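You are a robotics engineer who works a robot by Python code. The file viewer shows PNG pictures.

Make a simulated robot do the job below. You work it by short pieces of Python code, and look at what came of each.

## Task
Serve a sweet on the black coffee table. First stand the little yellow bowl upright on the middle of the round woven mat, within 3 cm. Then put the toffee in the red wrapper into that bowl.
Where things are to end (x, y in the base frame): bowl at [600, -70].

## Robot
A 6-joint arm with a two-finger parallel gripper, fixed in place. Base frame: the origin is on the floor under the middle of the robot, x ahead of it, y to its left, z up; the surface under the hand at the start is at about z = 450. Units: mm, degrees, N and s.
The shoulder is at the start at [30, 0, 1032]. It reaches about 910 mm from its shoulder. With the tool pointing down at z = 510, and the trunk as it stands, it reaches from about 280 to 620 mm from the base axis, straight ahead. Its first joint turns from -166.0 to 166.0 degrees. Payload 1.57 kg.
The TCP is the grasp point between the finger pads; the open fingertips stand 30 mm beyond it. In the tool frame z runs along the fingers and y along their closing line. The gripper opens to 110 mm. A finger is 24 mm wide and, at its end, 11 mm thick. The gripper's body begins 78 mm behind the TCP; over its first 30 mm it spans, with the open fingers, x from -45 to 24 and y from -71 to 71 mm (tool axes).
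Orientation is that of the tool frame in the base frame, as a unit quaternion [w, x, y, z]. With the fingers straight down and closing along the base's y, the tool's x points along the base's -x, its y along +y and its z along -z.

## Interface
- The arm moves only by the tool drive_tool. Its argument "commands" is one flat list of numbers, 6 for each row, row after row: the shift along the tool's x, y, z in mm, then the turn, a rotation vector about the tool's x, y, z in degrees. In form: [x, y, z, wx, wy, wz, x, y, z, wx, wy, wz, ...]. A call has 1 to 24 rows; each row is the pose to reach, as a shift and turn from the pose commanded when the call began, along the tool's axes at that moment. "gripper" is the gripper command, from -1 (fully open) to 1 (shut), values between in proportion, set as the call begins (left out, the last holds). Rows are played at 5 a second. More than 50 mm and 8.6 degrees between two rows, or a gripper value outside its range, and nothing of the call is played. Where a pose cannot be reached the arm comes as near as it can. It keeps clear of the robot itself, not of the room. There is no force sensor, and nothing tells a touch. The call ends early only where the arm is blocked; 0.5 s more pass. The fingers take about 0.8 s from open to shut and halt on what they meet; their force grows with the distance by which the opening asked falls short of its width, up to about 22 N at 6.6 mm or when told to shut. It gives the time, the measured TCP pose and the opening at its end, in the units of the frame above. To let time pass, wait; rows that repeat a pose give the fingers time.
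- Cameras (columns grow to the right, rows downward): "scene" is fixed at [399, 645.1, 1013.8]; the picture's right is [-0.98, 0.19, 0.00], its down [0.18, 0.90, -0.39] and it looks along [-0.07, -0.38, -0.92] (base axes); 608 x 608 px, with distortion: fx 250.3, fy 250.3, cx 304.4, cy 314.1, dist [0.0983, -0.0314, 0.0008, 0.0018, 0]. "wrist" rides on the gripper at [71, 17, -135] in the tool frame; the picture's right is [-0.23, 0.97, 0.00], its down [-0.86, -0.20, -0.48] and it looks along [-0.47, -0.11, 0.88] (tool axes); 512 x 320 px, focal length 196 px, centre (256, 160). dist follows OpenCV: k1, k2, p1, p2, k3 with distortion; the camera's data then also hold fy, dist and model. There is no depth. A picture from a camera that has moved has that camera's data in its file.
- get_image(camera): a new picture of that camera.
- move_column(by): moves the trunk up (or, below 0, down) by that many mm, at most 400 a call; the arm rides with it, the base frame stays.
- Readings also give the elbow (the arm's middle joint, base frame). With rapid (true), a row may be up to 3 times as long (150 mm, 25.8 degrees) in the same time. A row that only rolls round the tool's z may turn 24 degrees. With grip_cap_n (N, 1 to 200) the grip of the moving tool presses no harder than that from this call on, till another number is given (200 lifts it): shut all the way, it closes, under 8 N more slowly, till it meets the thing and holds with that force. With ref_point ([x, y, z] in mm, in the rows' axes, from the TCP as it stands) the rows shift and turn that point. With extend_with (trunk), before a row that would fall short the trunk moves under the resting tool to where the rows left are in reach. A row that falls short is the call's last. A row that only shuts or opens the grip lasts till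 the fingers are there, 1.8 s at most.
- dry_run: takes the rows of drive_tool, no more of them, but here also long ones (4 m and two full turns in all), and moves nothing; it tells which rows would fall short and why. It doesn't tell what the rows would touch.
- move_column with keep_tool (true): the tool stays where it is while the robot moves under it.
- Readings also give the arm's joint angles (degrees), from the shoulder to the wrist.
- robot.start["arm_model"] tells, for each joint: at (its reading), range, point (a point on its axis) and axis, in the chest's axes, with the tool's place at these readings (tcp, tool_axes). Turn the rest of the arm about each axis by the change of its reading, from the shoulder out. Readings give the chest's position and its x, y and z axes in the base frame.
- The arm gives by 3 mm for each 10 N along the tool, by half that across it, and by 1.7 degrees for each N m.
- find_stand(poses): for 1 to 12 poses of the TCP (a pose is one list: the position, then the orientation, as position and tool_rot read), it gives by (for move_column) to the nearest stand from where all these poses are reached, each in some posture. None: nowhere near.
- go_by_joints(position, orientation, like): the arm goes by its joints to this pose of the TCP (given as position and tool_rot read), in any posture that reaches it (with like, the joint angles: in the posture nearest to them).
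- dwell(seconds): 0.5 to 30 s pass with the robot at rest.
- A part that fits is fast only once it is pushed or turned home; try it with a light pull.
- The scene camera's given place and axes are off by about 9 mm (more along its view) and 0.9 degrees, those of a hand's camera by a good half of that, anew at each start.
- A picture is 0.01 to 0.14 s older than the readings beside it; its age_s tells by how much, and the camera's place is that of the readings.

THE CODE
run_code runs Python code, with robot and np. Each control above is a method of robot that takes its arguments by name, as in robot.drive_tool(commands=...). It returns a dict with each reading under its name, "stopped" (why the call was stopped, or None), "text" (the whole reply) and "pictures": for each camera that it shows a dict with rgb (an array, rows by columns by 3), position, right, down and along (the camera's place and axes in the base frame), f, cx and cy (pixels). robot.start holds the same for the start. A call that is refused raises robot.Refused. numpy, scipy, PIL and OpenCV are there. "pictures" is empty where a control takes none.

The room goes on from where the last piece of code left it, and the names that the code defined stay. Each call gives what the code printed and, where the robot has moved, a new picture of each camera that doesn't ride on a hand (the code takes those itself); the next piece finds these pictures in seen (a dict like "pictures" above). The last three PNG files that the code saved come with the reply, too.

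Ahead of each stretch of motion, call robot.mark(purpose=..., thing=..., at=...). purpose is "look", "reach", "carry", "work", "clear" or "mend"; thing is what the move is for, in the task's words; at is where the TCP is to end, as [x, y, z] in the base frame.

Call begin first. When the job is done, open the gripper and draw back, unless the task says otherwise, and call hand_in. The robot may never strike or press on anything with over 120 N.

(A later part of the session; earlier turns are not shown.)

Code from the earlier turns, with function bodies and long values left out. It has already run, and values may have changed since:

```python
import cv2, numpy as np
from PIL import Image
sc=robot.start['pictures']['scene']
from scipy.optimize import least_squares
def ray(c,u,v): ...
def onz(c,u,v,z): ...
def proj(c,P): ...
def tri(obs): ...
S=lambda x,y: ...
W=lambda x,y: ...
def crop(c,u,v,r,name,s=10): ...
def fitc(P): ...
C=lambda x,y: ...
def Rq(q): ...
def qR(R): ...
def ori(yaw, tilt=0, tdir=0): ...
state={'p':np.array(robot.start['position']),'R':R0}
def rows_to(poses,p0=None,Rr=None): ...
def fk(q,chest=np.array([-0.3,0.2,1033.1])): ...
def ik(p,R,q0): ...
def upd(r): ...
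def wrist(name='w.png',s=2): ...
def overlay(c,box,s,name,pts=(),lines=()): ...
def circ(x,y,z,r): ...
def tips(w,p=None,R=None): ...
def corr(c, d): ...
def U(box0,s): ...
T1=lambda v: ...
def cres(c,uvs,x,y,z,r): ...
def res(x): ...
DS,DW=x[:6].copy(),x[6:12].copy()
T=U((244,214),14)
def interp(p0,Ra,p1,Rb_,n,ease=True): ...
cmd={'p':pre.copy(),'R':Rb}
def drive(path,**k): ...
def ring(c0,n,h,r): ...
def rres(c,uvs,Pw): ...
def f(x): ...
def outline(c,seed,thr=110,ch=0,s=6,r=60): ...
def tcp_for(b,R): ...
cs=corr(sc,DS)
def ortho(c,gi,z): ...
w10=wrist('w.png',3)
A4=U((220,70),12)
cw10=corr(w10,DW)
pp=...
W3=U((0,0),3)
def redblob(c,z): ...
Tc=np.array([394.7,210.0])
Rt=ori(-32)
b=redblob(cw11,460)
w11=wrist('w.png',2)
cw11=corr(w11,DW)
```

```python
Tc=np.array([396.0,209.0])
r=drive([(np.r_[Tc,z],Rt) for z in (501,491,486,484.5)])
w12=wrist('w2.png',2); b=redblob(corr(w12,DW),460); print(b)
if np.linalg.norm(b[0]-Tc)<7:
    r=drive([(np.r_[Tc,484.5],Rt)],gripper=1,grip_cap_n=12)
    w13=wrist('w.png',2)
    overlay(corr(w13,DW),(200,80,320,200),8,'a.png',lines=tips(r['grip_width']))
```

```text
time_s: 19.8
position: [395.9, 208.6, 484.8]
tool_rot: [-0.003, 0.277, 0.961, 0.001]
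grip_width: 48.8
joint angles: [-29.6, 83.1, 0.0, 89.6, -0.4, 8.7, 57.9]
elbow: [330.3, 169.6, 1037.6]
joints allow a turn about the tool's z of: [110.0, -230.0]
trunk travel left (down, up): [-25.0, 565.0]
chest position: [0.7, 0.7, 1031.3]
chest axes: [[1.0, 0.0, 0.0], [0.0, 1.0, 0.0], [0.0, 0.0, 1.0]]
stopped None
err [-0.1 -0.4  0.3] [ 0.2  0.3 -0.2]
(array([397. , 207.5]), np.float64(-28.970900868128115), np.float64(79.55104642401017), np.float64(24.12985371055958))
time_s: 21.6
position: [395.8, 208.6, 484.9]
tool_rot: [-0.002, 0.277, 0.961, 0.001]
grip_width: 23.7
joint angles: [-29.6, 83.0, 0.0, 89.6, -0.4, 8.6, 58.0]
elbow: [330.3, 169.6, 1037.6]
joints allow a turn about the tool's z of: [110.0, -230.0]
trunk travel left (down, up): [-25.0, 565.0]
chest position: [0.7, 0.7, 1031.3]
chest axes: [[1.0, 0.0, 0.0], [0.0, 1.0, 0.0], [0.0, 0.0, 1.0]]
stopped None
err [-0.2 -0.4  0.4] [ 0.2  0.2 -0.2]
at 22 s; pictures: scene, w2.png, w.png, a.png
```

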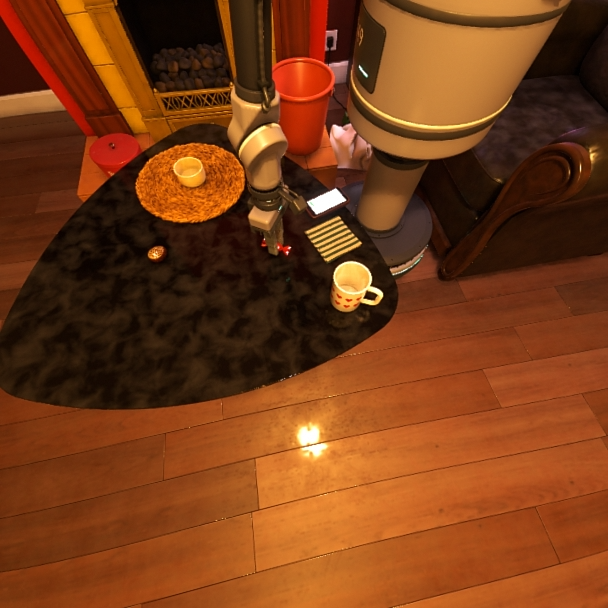

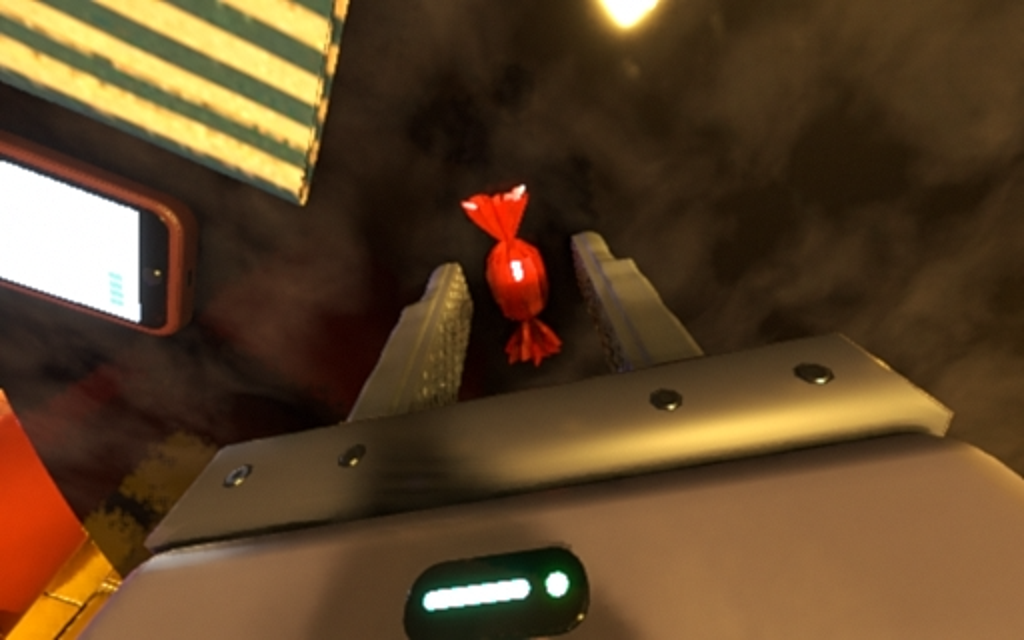

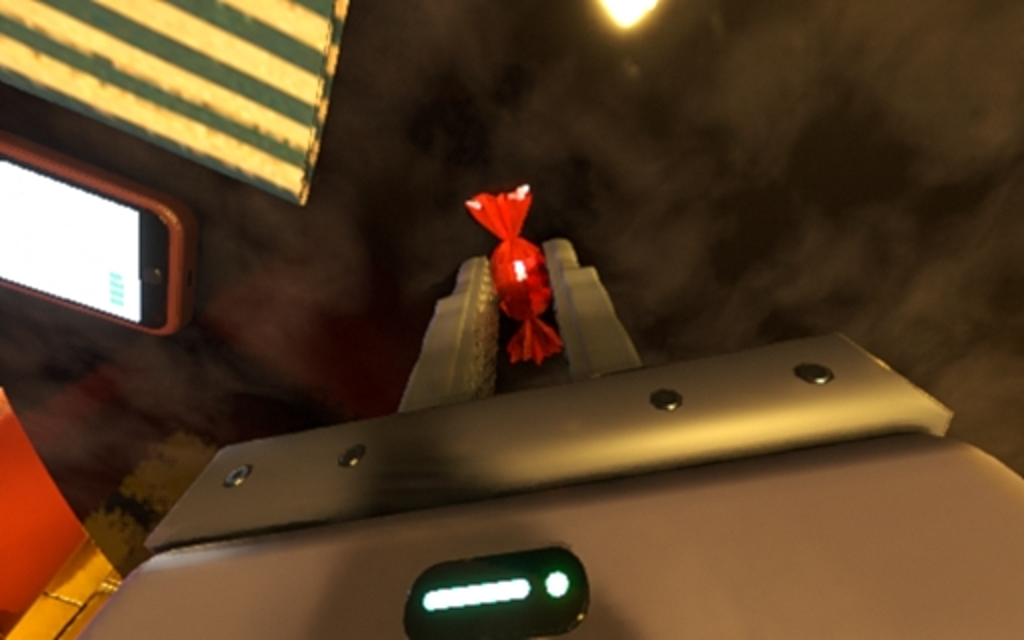

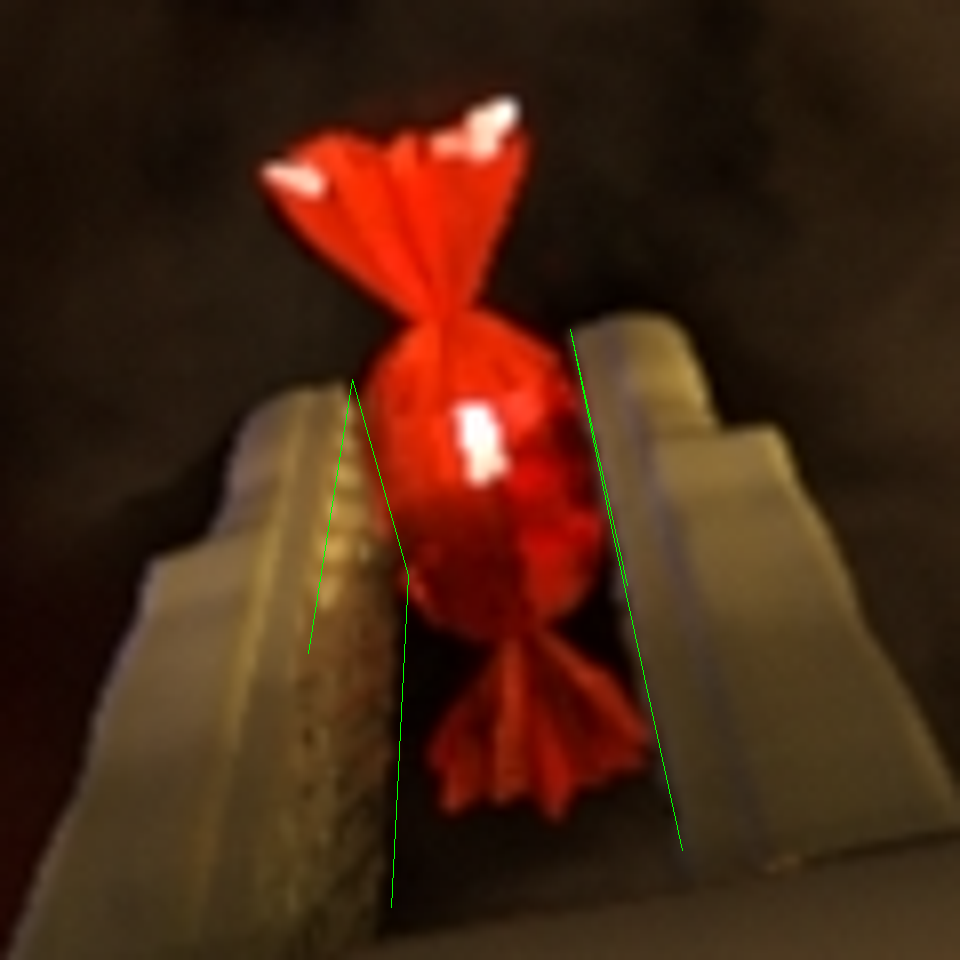

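```python
toff=np.array([-0.5,0,24.])
BC=np.array([602.5,-69.8])
def rel_pose(yaw,th=27,u=7.5,z=492.):
    R=ori(yaw,th,yaw); e=np.array([np.cos(np.radians(yaw)),np.sin(np.radians(yaw))])
    return np.r_[BC+u*e,z]-R.apply(toff),R
def carry_path(yaw):
    pr,Rr=rel_pose(yaw); c1=pr+Rr.apply(toff); c0=cmd['p']+Rt.apply(toff)
    ss=[0,.02,.08,.18,.29,.40,.51,.62,.72,.82,.90,.96,.99,1.]
    zz=[470,490,512,528,538,544,547,548,548,546,542,536,530,526]
    out=[]
    for s,z in zip(ss,zz):
        k=np.clip((s-.1)/.9,0,1)
        y=-32+(yaw+32)*min(1,s*1.4); R=ori(y,27*k,y)
        out.append((np.r_[c0[:2]+(c1[:2]-c0[:2])*s,z]-R.apply(toff),R))
    return out
for yaw in (-50,-62):
    path=carry_path(yaw); q=np.array(state['q']); print(yaw)
    for p,R in path+[rel_pose(yaw)]:
        q,e=ik(p,R,q); print(p,q,round(e,1))
    print(robot.dry_run(commands=rows_to(path+[rel_pose(yaw)],cmd['p'],cmd['R']))['text'])
```

```text
-50
[396. 209. 494.] [-29.7  81.7   0.   91.   -2.1   8.5  59.5] 0.0
[400.2 203.3 514. ] [-28.7  78.5   0.   93.8  -2.2   9.   59. ] 0.0
[412.9 186.3 536. ] [-25.9  75.1   0.   96.1  -2.6  10.3  57.3] 0.0
[433.2 158.5 552. ] [-22.6  72.6   0.   97.6 -16.2  10.1  70. ] 0.0
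[455.4 128.1 561.8] [-19.4  71.4   0.   98.  -35.1  10.5  88. ] 0.0
[477.6  97.9 567.6] [-16.3  71.    0.   97.1 -50.3  12.1 101.8] 0.0
[500.   67.7 570.3] [-13.5  71.5   0.   95.1 -60.7  14.4 110.6] 0.0
[522.5  37.6 571. ] [-10.8  72.6   0.   92.2 -67.2  17.2 115.2] 0.0
[543.   10.3 570.6] [ -8.5  74.    0.   88.8 -71.   20.  117. ] 0.0
[563.4 -17.3 568.1] [ -6.1  75.8   0.   85.3 -76.2  21.9 118.3] 0.0
[579.7 -39.3 563.7] [ -4.2  77.8   0.   81.8 -79.7  23.3 118.8] 0.0
[591.9 -55.8 557.4] [ -2.9  79.9   0.   78.5 -82.   24.3 118.8] 0.0
[598.  -64.1 551.2] [ -2.2  81.5   0.   76.3 -83.1  24.8 118.7] 0.0
[600.  -66.9 547.2] [ -2.   82.4   0.   75.2 -83.4  24.9 118.6] 0.0
[600.  -66.9 513.2] [ -2.   88.1   0.   69.3 -83.   25.  118.2] 0.0
every row is in reach
-62
[396. 209. 494.] [-29.7  81.7   0.   91.   -2.1   8.5  59.5] 0.0
[400.2 203.3 514. ] [-28.7  78.5   0.   93.8  -2.2   9.   59.3] 0.0
[412.8 186.2 536. ] [-25.9  75.    0.   96.1  -2.5  10.2  58.7] 0.0
[433.  158.4 552. ] [-22.6  72.6   0.   97.6 -16.4  10.3  73.2] 0.0
[455.1 128.  561.8] [-19.5  71.4   0.   97.6 -34.3  11.4  91.8] 0.0
[477.5  97.9 567.6] [-16.6  71.2   0.   96.2 -46.8  13.8 104.3] 0.0
[500.   67.8 570.3] [-13.9  71.9   0.   93.5 -54.   17.3 111.2] 0.0
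[522.7  37.8 571. ] [-11.5  73.3   0.   89.5 -57.7  21.5 114.2] 0.0
[543.5  10.6 570.6] [ -9.4  75.1   0.   84.9 -59.4  25.8 114.6] 0.0
[563.9 -16.9 568.1] [ -7.2  77.2   0.   80.7 -63.5  28.3 114.3] 0.0
[580.3 -38.9 563.7] [ -5.4  79.4   0.   76.5 -66.3  30.3 113.6] 0.0
[592.5 -55.4 557.4] [ -4.2  81.8   0.   72.7 -68.1  31.7 112.8] 0.0
[598.7 -63.7 551.2] [ -3.6  83.5   0.   70.1 -68.8  32.5 112.2] 0.0
[600.7 -66.4 547.2] [ -3.4  84.4   0.   68.9 -69.1  32.7 112. ] 0.0
[600.7 -66.4 513.2] [ -3.4  90.3   0.   62.5 -68.4  33.  111.1] 0.0
every row is in reach
at 22 s; pictures: scene
```

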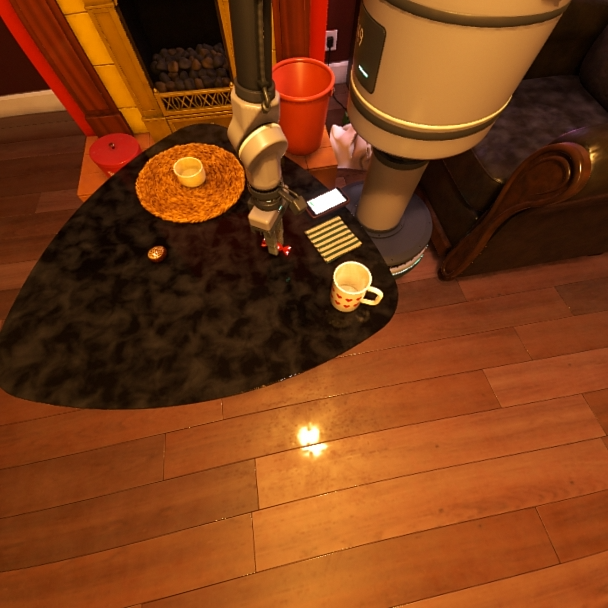

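```python
yaw=-58
pr,Rr=rel_pose(yaw); c1=pr+Rr.apply(toff); c0=cmd['p']+Rt.apply(toff)
ss=[0,.02,.08,.18,.29,.40,.51,.62,.72,.82,.90,.96,.99,1.]
zz=[470,490,512,528,538,544,547,548,548,546,542,537,532,528]
th=[0,0,.5,1.8,3.6,6,9,12.5,16.5,20.5,23.7,26,26.8,27]
path=[]
for s,z,t_ in zip(ss,zz,th):
    y=-32+(yaw+32)*min(1,s*1.25); R=ori(y,t_,y)
    path.append((np.r_[c0[:2]+(c1[:2]-c0[:2])*s,z]-R.apply(toff),R))
d=robot.dry_run(commands=rows_to(path,cmd['p'],cmd['R'])); print(d['text'])
if d['text'].startswith('every'):
    robot.mark(purpose='carry',thing='toffee in the red wrapper',at=[float(v) for v in pr])
    r=drive(path)
    w14=wrist('w.png',2)
    def toffee_lines():
        p,R=state['p'],state['R']
        return [p+R.apply(toff+np.array([[38.5,13,0],[38.5,-13,0],[19,0,0],[-19,0,0],[-38.5,13,0],[-38.5,-13,0],[-19,0,0],[19,0,0],[38.5,13,0]]))]
    overlay(corr(w14,DW),(190,60,330,200),7,'a.png',lines=toffee_lines()+[circ(*BC,496.7,40.3),circ(*BC,496.7,35),circ(*BC,468,33.5)])
```

```text
every row is in reach
time_s: 24.8
position: [601.7, -67.1, 548.5]
tool_rot: [0.205, 0.472, 0.85, -0.113]
grip_width: 23.9
joint angles: [-2.9, 83.1, 0.0, 71.8, -73.3, 29.8, 113.8]
elbow: [374.2, 15.0, 1040.7]
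joints allow a turn about the tool's z of: [60.0, -280.0]
trunk travel left (down, up): [-25.0, 565.0]
chest position: [0.8, 0.7, 1031.3]
chest axes: [[1.0, 0.0, -0.0001], [0.0, 1.0, 0.0], [0.0001, 0.0, 1.0]]
stopped None
err [ 1.2 -0.6 -0.7] [-0.  -0.1 -0.1]
at 25 s; pictures: scene, w.png, a.png
```

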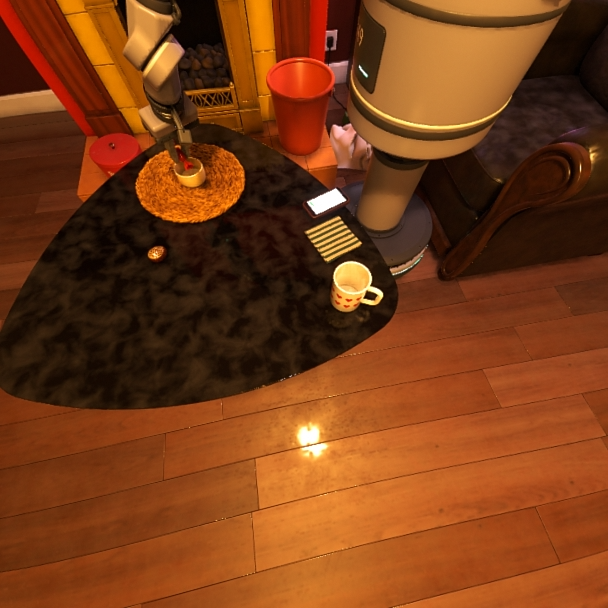

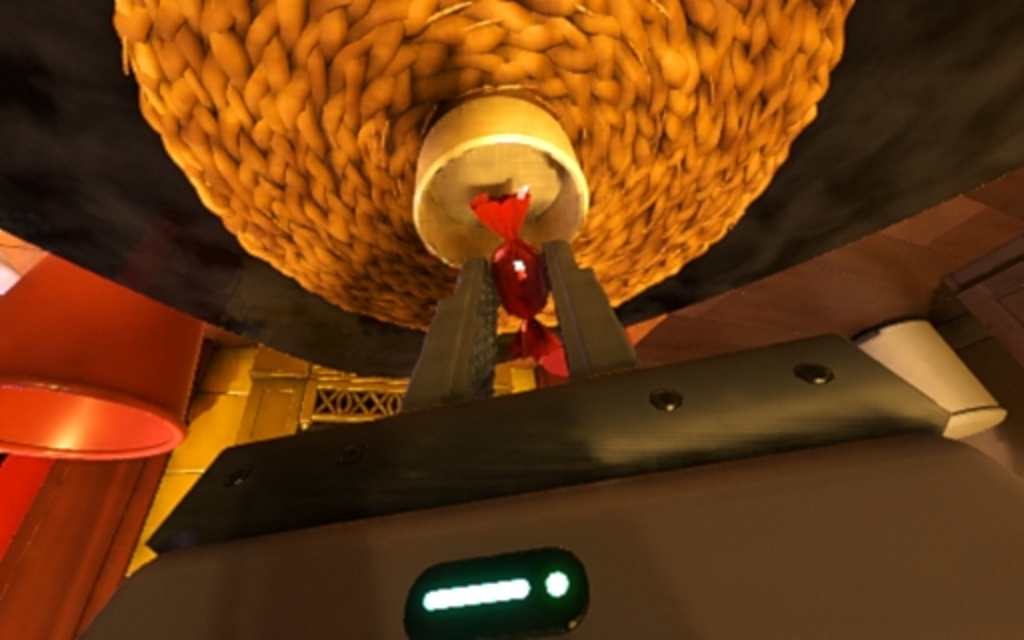

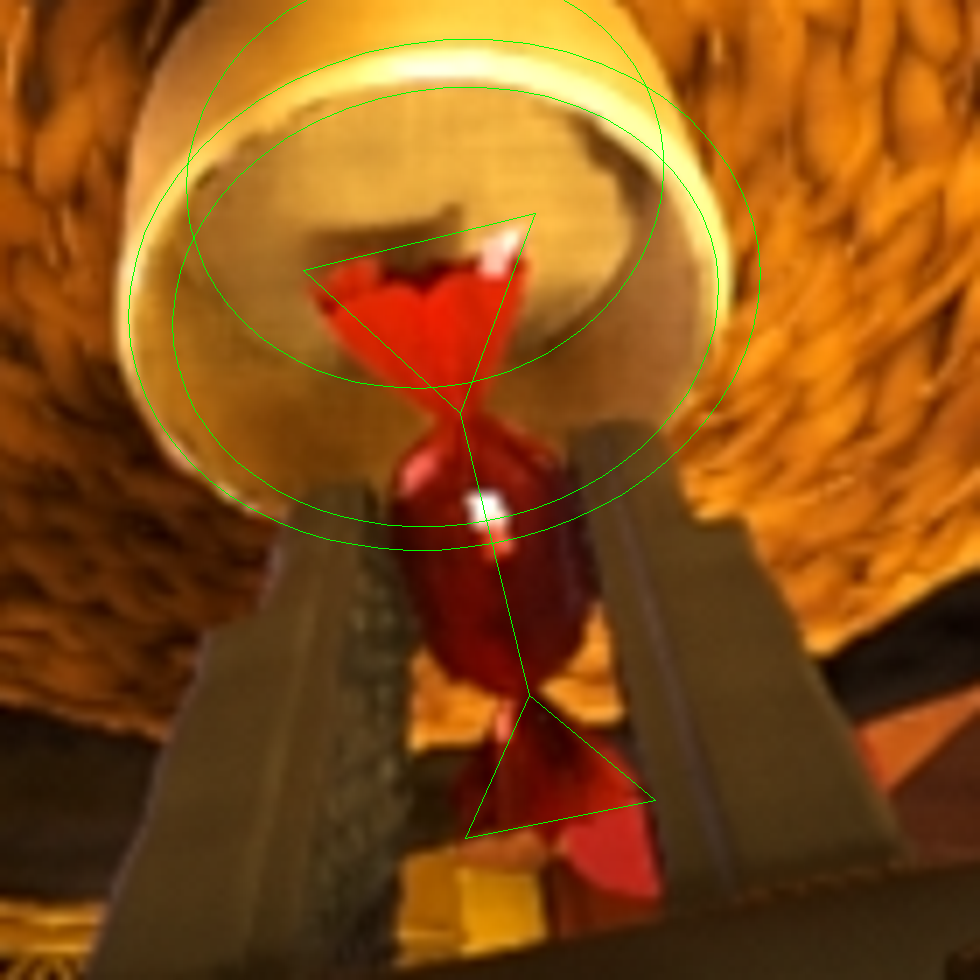

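```python
A5=U((190,60),7); cw14=corr(w14,DW)
ro=[A5(*p) for p in [(116,320),(135,235),(200,150),(300,78),(440,46),(570,66),(670,135),(725,230),(731,310),(700,400),(135,410),(185,478),(250,515)]]
so=least_squares(lambda x:cres(cw14,ro,x[0],x[1],x[2],39.8),[602,-70,496.7]); print(so.x,np.abs(so.fun).max(),fitc([onz(cw14,*p,496.7) for p in ro]))
fit=fitc([onz(cw14,*p,496.7) for p in ro])[0]
BC=fit[:2]-0.5*np.array([1.2,-.6])
pr,Rr=rel_pose(yaw,27,7.0,492.5); print(BC,pr)
r=drive([(pr+[0,0,h],Rr) for h in (28,17,8,2.5,0)])
w15=wrist('w.png',2)
overlay(corr(w15,DW),(190,60,330,200),7,'a.png',lines=toffee_lines()+[circ(*BC,496.7,40),circ(*BC,496.7,35)])
```

```text
[600.6 -71.5 496. ] 0.9578134619666876 (array([600.3, -71.1,  39.6]), np.float64(0.8))
[599.7 -70.8] [597.4 -67.1 513.7]
time_s: 26.0
position: [596.7, -66.8, 515.2]
tool_rot: [0.205, 0.472, 0.85, -0.113]
grip_width: 23.9
joint angles: [-3.0, 88.6, 0.0, 66.8, -74.3, 29.6, 115.1]
elbow: [374.6, 19.4, 1003.8]
joints allow a turn about the tool's z of: [60.0, -280.0]
trunk travel left (down, up): [-25.0, 565.0]
chest position: [0.7, 0.7, 1031.3]
chest axes: [[1.0, 0.0, 0.0], [0.0, 1.0, 0.0], [0.0, 0.0, 1.0]]
stopped None
err [-0.7  0.3  1.5] [-0.  -0.1 -0.1]
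at 26 s; pictures: scene, w.png, a.png
```

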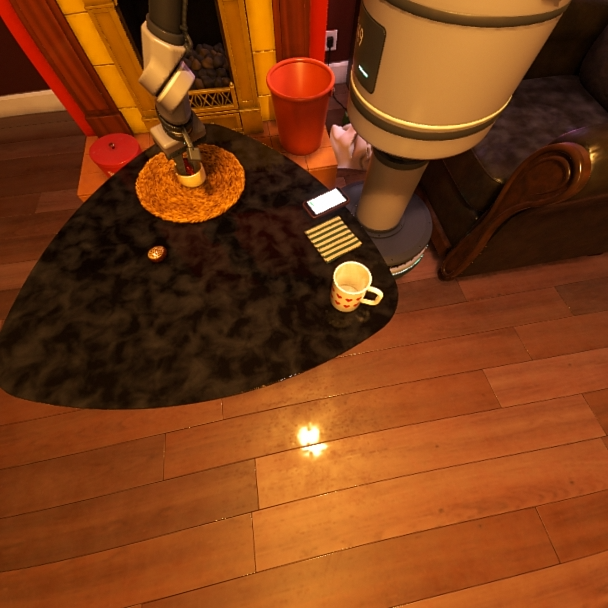

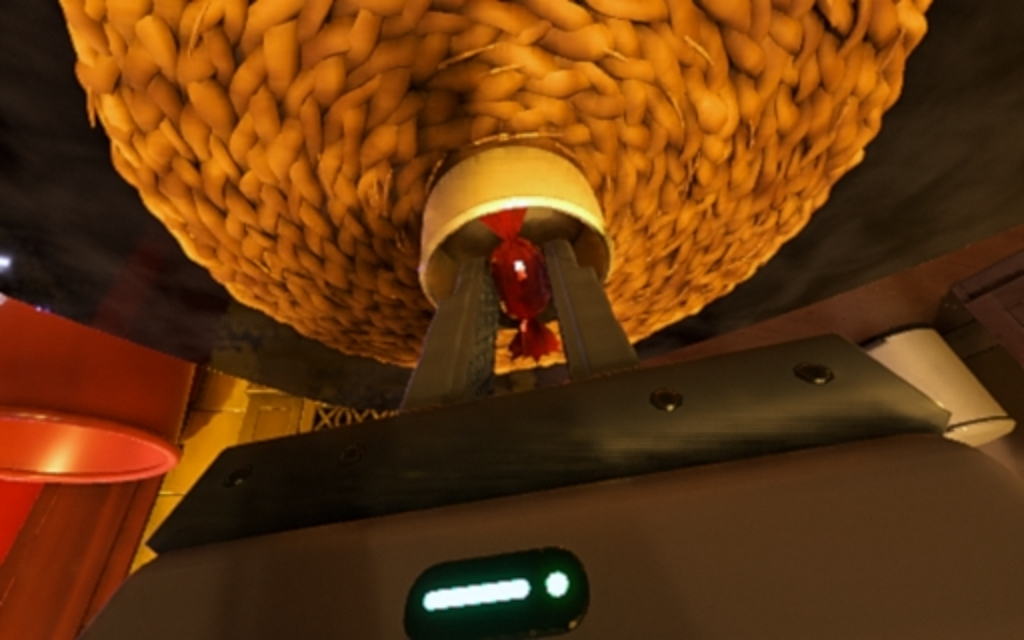

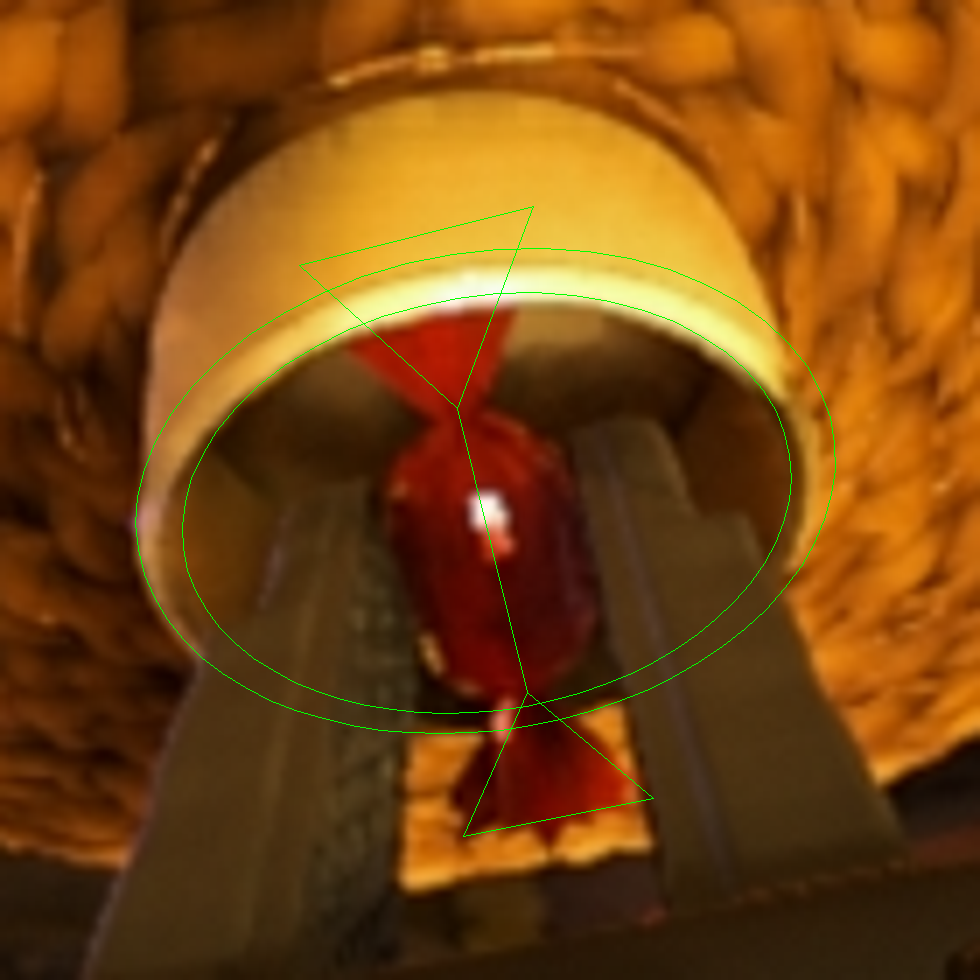

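```python
zr=Rr.apply([0,0,1]); p_=pr+[0,0,-2]
out_=p_-100*zr+[0,0,15]
robot.mark(purpose='clear',thing='toffee in the red wrapper',at=[float(v) for v in out_])
r=drive([(p_,Rr)]*3,gripper=0.42)
w16=wrist('w2.png',2)
if r['grip_width']>28:
    r=drive([(p_-6*zr,Rr),(p_-17*zr+[0,0,1],Rr),(p_-33*zr+[0,0,3],Rr),(p_-50*zr+[0,0,6],Rr)])
    w17=wrist('w.png',2)
    overlay(corr(w17,DW),(190,40,330,180),7,'a.png')
```

```text
time_s: 27.1
position: [597.8, -66.6, 512.0]
tool_rot: [0.203, 0.471, 0.851, -0.113]
grip_width: 31.7
joint angles: [-3.0, 89.0, 0.0, 66.3, -74.2, 29.6, 114.9]
elbow: [376.5, 18.6, 1001.8]
joints allow a turn about the tool's z of: [60.0, -280.0]
trunk travel left (down, up): [-25.0, 565.0]
chest position: [0.7, 0.7, 1031.2]
chest axes: [[1.0, 0.0, 0.0], [0.0, 1.0, 0.0], [0.0, 0.0, 1.0]]
stopped None
err [0.4 0.5 0.3] [0.1 0.1 0.1]
time_s: 28.3
position: [586.0, -48.7, 562.3]
tool_rot: [0.205, 0.471, 0.851, -0.112]
grip_width: 31.7
joint angles: [-5.1, 79.5, 0.0, 78.2, -77.7, 29.4, 121.0]
elbow: [374.5, 32.4, 1061.5]
joints allow a turn about the tool's z of: [50.0, -290.0]
trunk travel left (down, up): [-25.0, 565.0]
chest position: [0.8, 0.7, 1031.3]
chest axes: [[1.0, 0.0, -0.0002], [0.0, 1.0, 0.0001], [0.0002, -0.0001, 1.0]]
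stopped None
err [ 0.6 -0.8  0.1] [ 0.1 -0.1  0.1]
at 28 s; pictures: scene, w2.png, w.png, a.png
```

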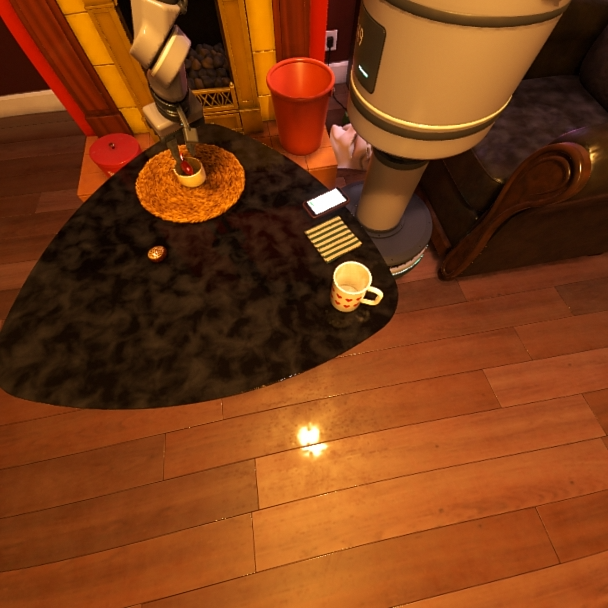

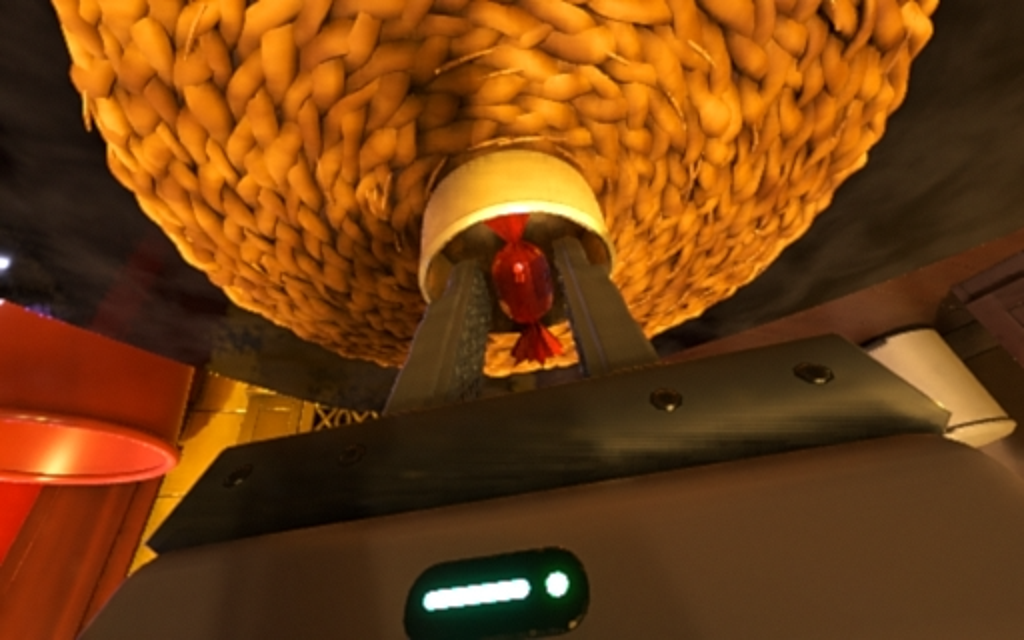

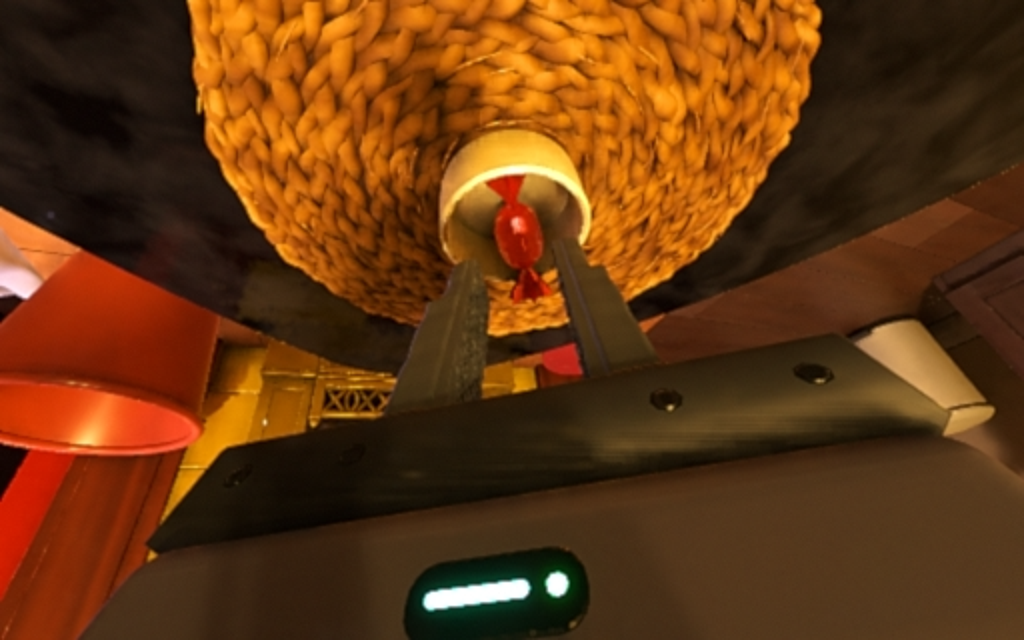

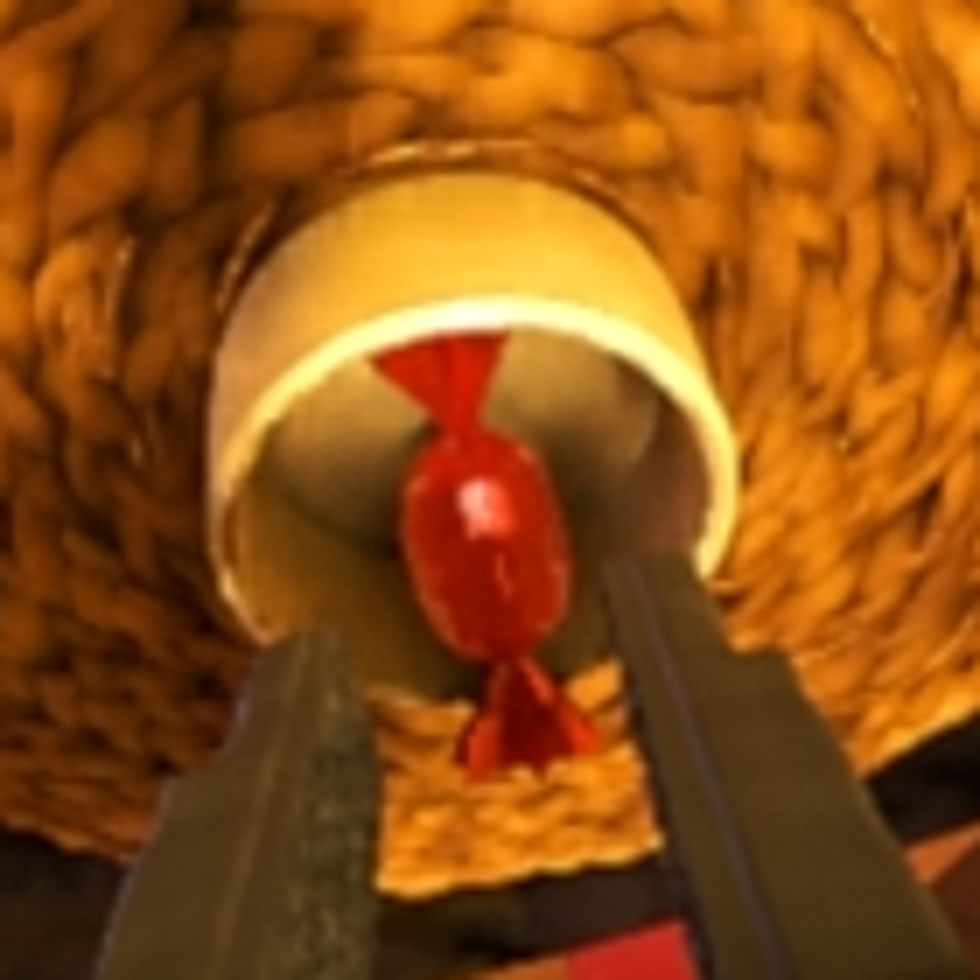

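```python
pe=cmd['p']+np.array([-55,30,75])
robot.mark(purpose='clear',thing='toffee in the red wrapper',at=[float(v) for v in pe])
path=interp(cmd['p'],cmd['R'],pe,Rr,4)
d=robot.dry_run(commands=rows_to(path,cmd['p'],cmd['R'])); print(d['text'])
if d['text'].startswith('every'):
    r=drive(path,gripper=-1,grip_cap_n=200)
    w18=wrist('w.png',2); s18=robot.get_image(camera='scene')['pictures']['scene']
    u,v=proj(corr(w18,DW),[600,-70,485])[0]; bx=(int(u)-40,int(v)-40,int(u)+40,int(v)+40); print(bx)
    overlay(corr(w18,DW),bx,12,'a.png')
    overlay(corr(s18,DS),(160,140,220,200),14,'b.png')
```

```text
every row is in reach
time_s: 29.7
position: [530.8, -19.0, 639.5]
tool_rot: [0.205, 0.473, 0.849, -0.113]
grip_width: 109.3
joint angles: [-9.6, 64.1, 0.0, 99.8, -86.7, 29.3, 136.0]
elbow: [351.4, 53.9, 1150.4]
joints allow a turn about the tool's z of: [30.0, -310.0]
trunk travel left (down, up): [-25.0, 565.0]
chest position: [0.7, 0.7, 1031.3]
chest axes: [[1.0, 0.0, 0.0], [0.0, 1.0, 0.0], [0.0, 0.0, 1.0]]
stopped None
err [ 0.4 -1.1  2.3] [-0.  -0.1 -0.2]
(239, 56, 319, 136)
at 30 s; pictures: scene, w.png, a.png, b.png
```

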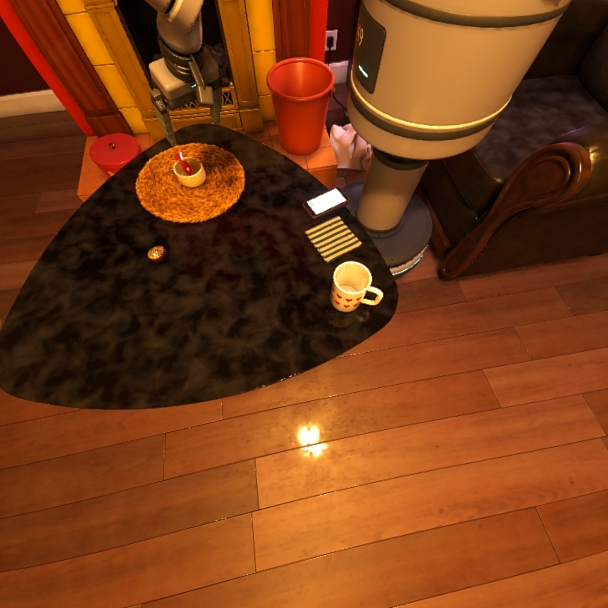

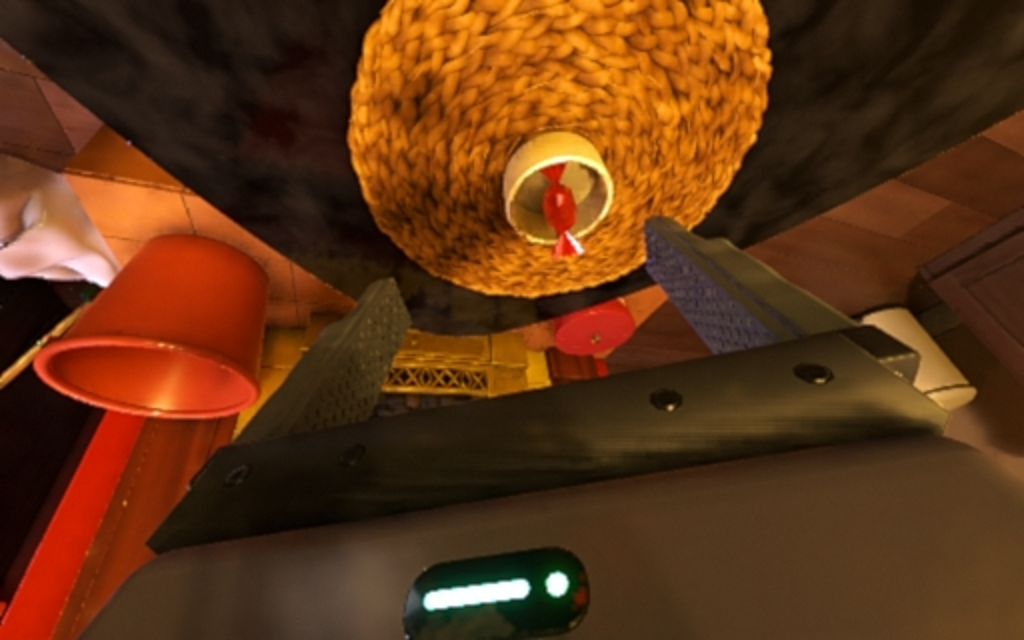

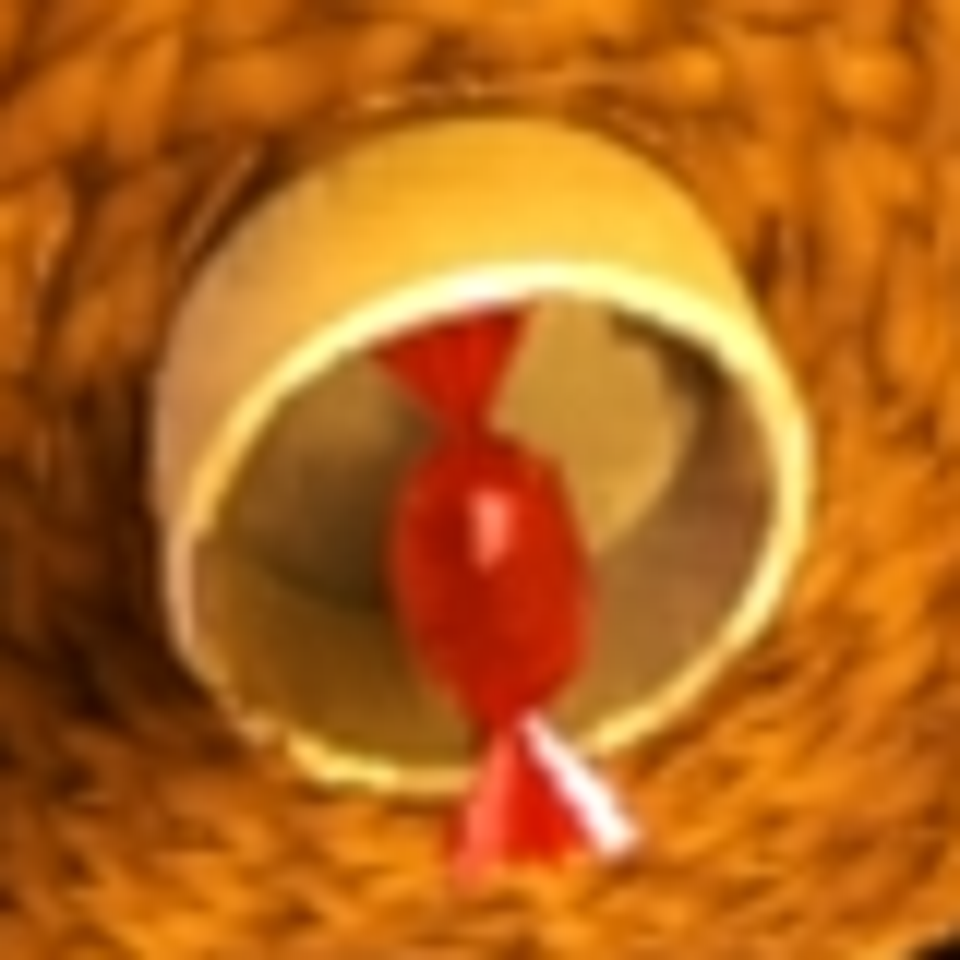

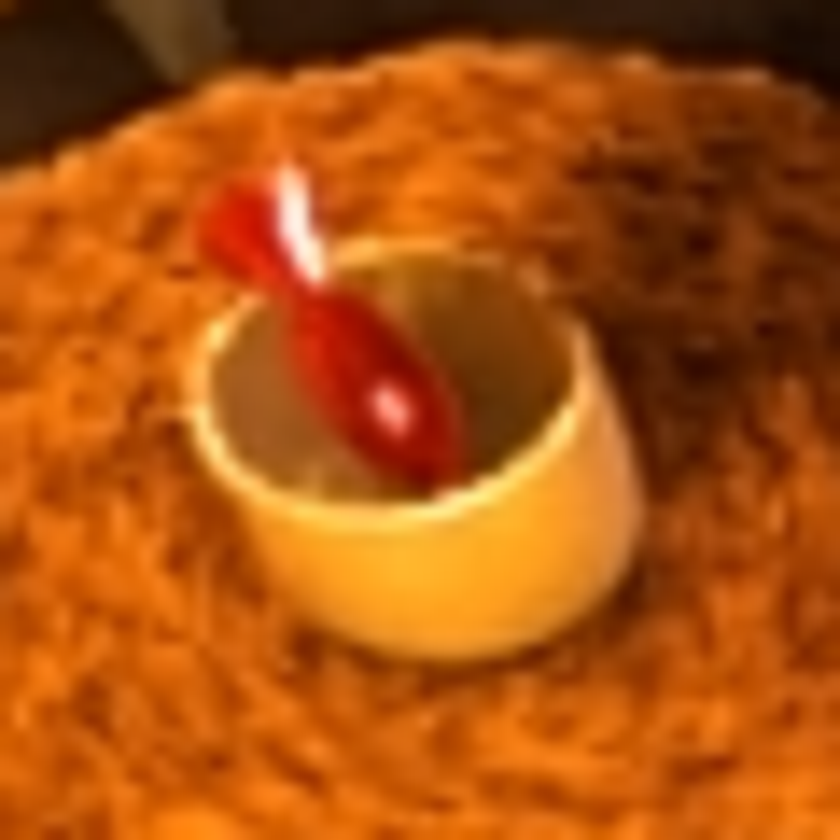

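```python
A6=U((239,56),12); A7=U((190,40),7); A8=U((160,140),14)
cw18,cw17,cs18=corr(w18,DW),corr(w17,DW),corr(s18,DS)
r18=[A6(*p) for p in [(165,570),(200,470),(280,365),(400,290),(540,260),(680,290),(780,370),(815,470),(790,590),(700,705),(400,795),(290,765),(190,670)]]
r17=[A7(*p) for p in [(213,540),(240,440),(330,350),(480,297),(600,315),(695,385),(738,480),(720,560),(240,620)]]
rsn=[A8(*p) for p in [(190,400),(215,325),(400,238),(500,252),(570,300),(593,370),(550,465),(450,517),(350,528),(250,500)]]
so=least_squares(lambda x:np.r_[cres(cw18,r18,*x),cres(cw17,r17,*x)],[601,-70,496.7,40]); print('bowl rim (wrist)',so.x,np.abs(so.fun).max())
print('scene',fitc([onz(cs18,*p,496.7) for p in rsn]))
# shift the scene camera so both agree on the rim
sf=fitc([onz(cs18,*p,so.x[2]) for p in rsn])[0]; cs18b=dict(cs18); cs18b['position']=cs18['position']+np.r_[so.x[:2]-sf[:2],0]
print('body',tri([(cw18,*A6(490,575)),(cw17,*A7(487,545)),(cs18b,*A8(375,390))]))
print('high neck',tri([(cw18,*A6(510,725)),(cw17,*A7(513,660)),(cs18b,*A8(305,290))]))
print('high end',tri([(cw18,*A6(545,862)),(cw17,*A7(533,765)),(cs18b,*A8(240,195))]))
print('low neck',tri([(cw18,*A6(465,430)),(cw17,*A7(458,430)),(cs18b,*A8(447,490))]))
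Image.fromarray(np.hstack([sc['rgb'][110:420,60:420],s18['rgb'][110:420,60:420]])).resize((1440,620),Image.BICUBIC).save('a.png')
```

```text
bowl rim (wrist) [599.1 -72.3 497.2  39.2] 1.2360275900639361
scene (array([597. , -69. ,  39.8]), np.float64(0.7))
body (array([604.4, -79.5, 490. ]), [np.float64(0.9610485000382858), np.float64(0.387911804235464), np.float64(0.8879313924854122)])
high neck (array([612.2, -93.1, 501.2]), [np.float64(1.3835869908280134), np.float64(0.27255552276440315), np.float64(1.2645032037153803)])
high end (array([ 618.8, -103.4,  513.9]), [np.float64(0.5476519368754865), np.float64(0.4159921871045808), np.float64(0.9067787725445383)])
low neck (array([597.7, -69.2, 476. ]), [np.float64(0.7103699802983368), np.float64(0.9136224546705739), np.float64(0.2415603788377989)])
at 30 s; pictures: a.png
```

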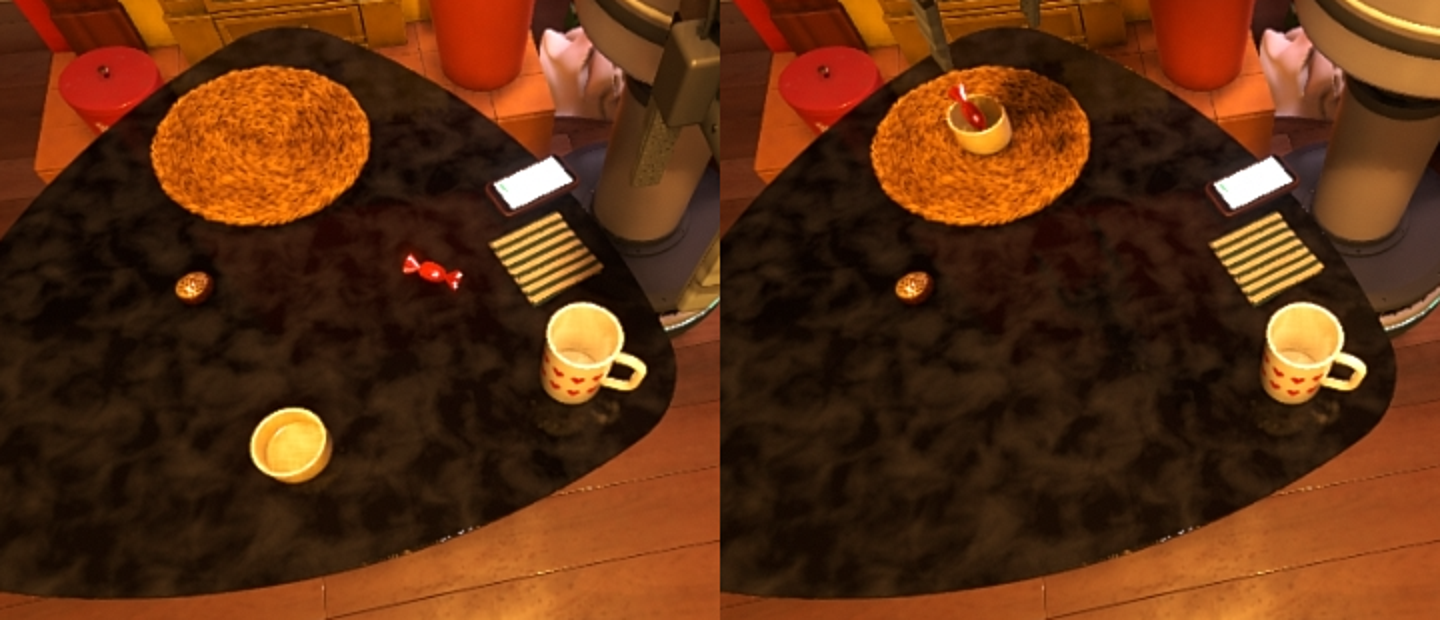

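Request:
hand_in()

```text
Handed in.
```

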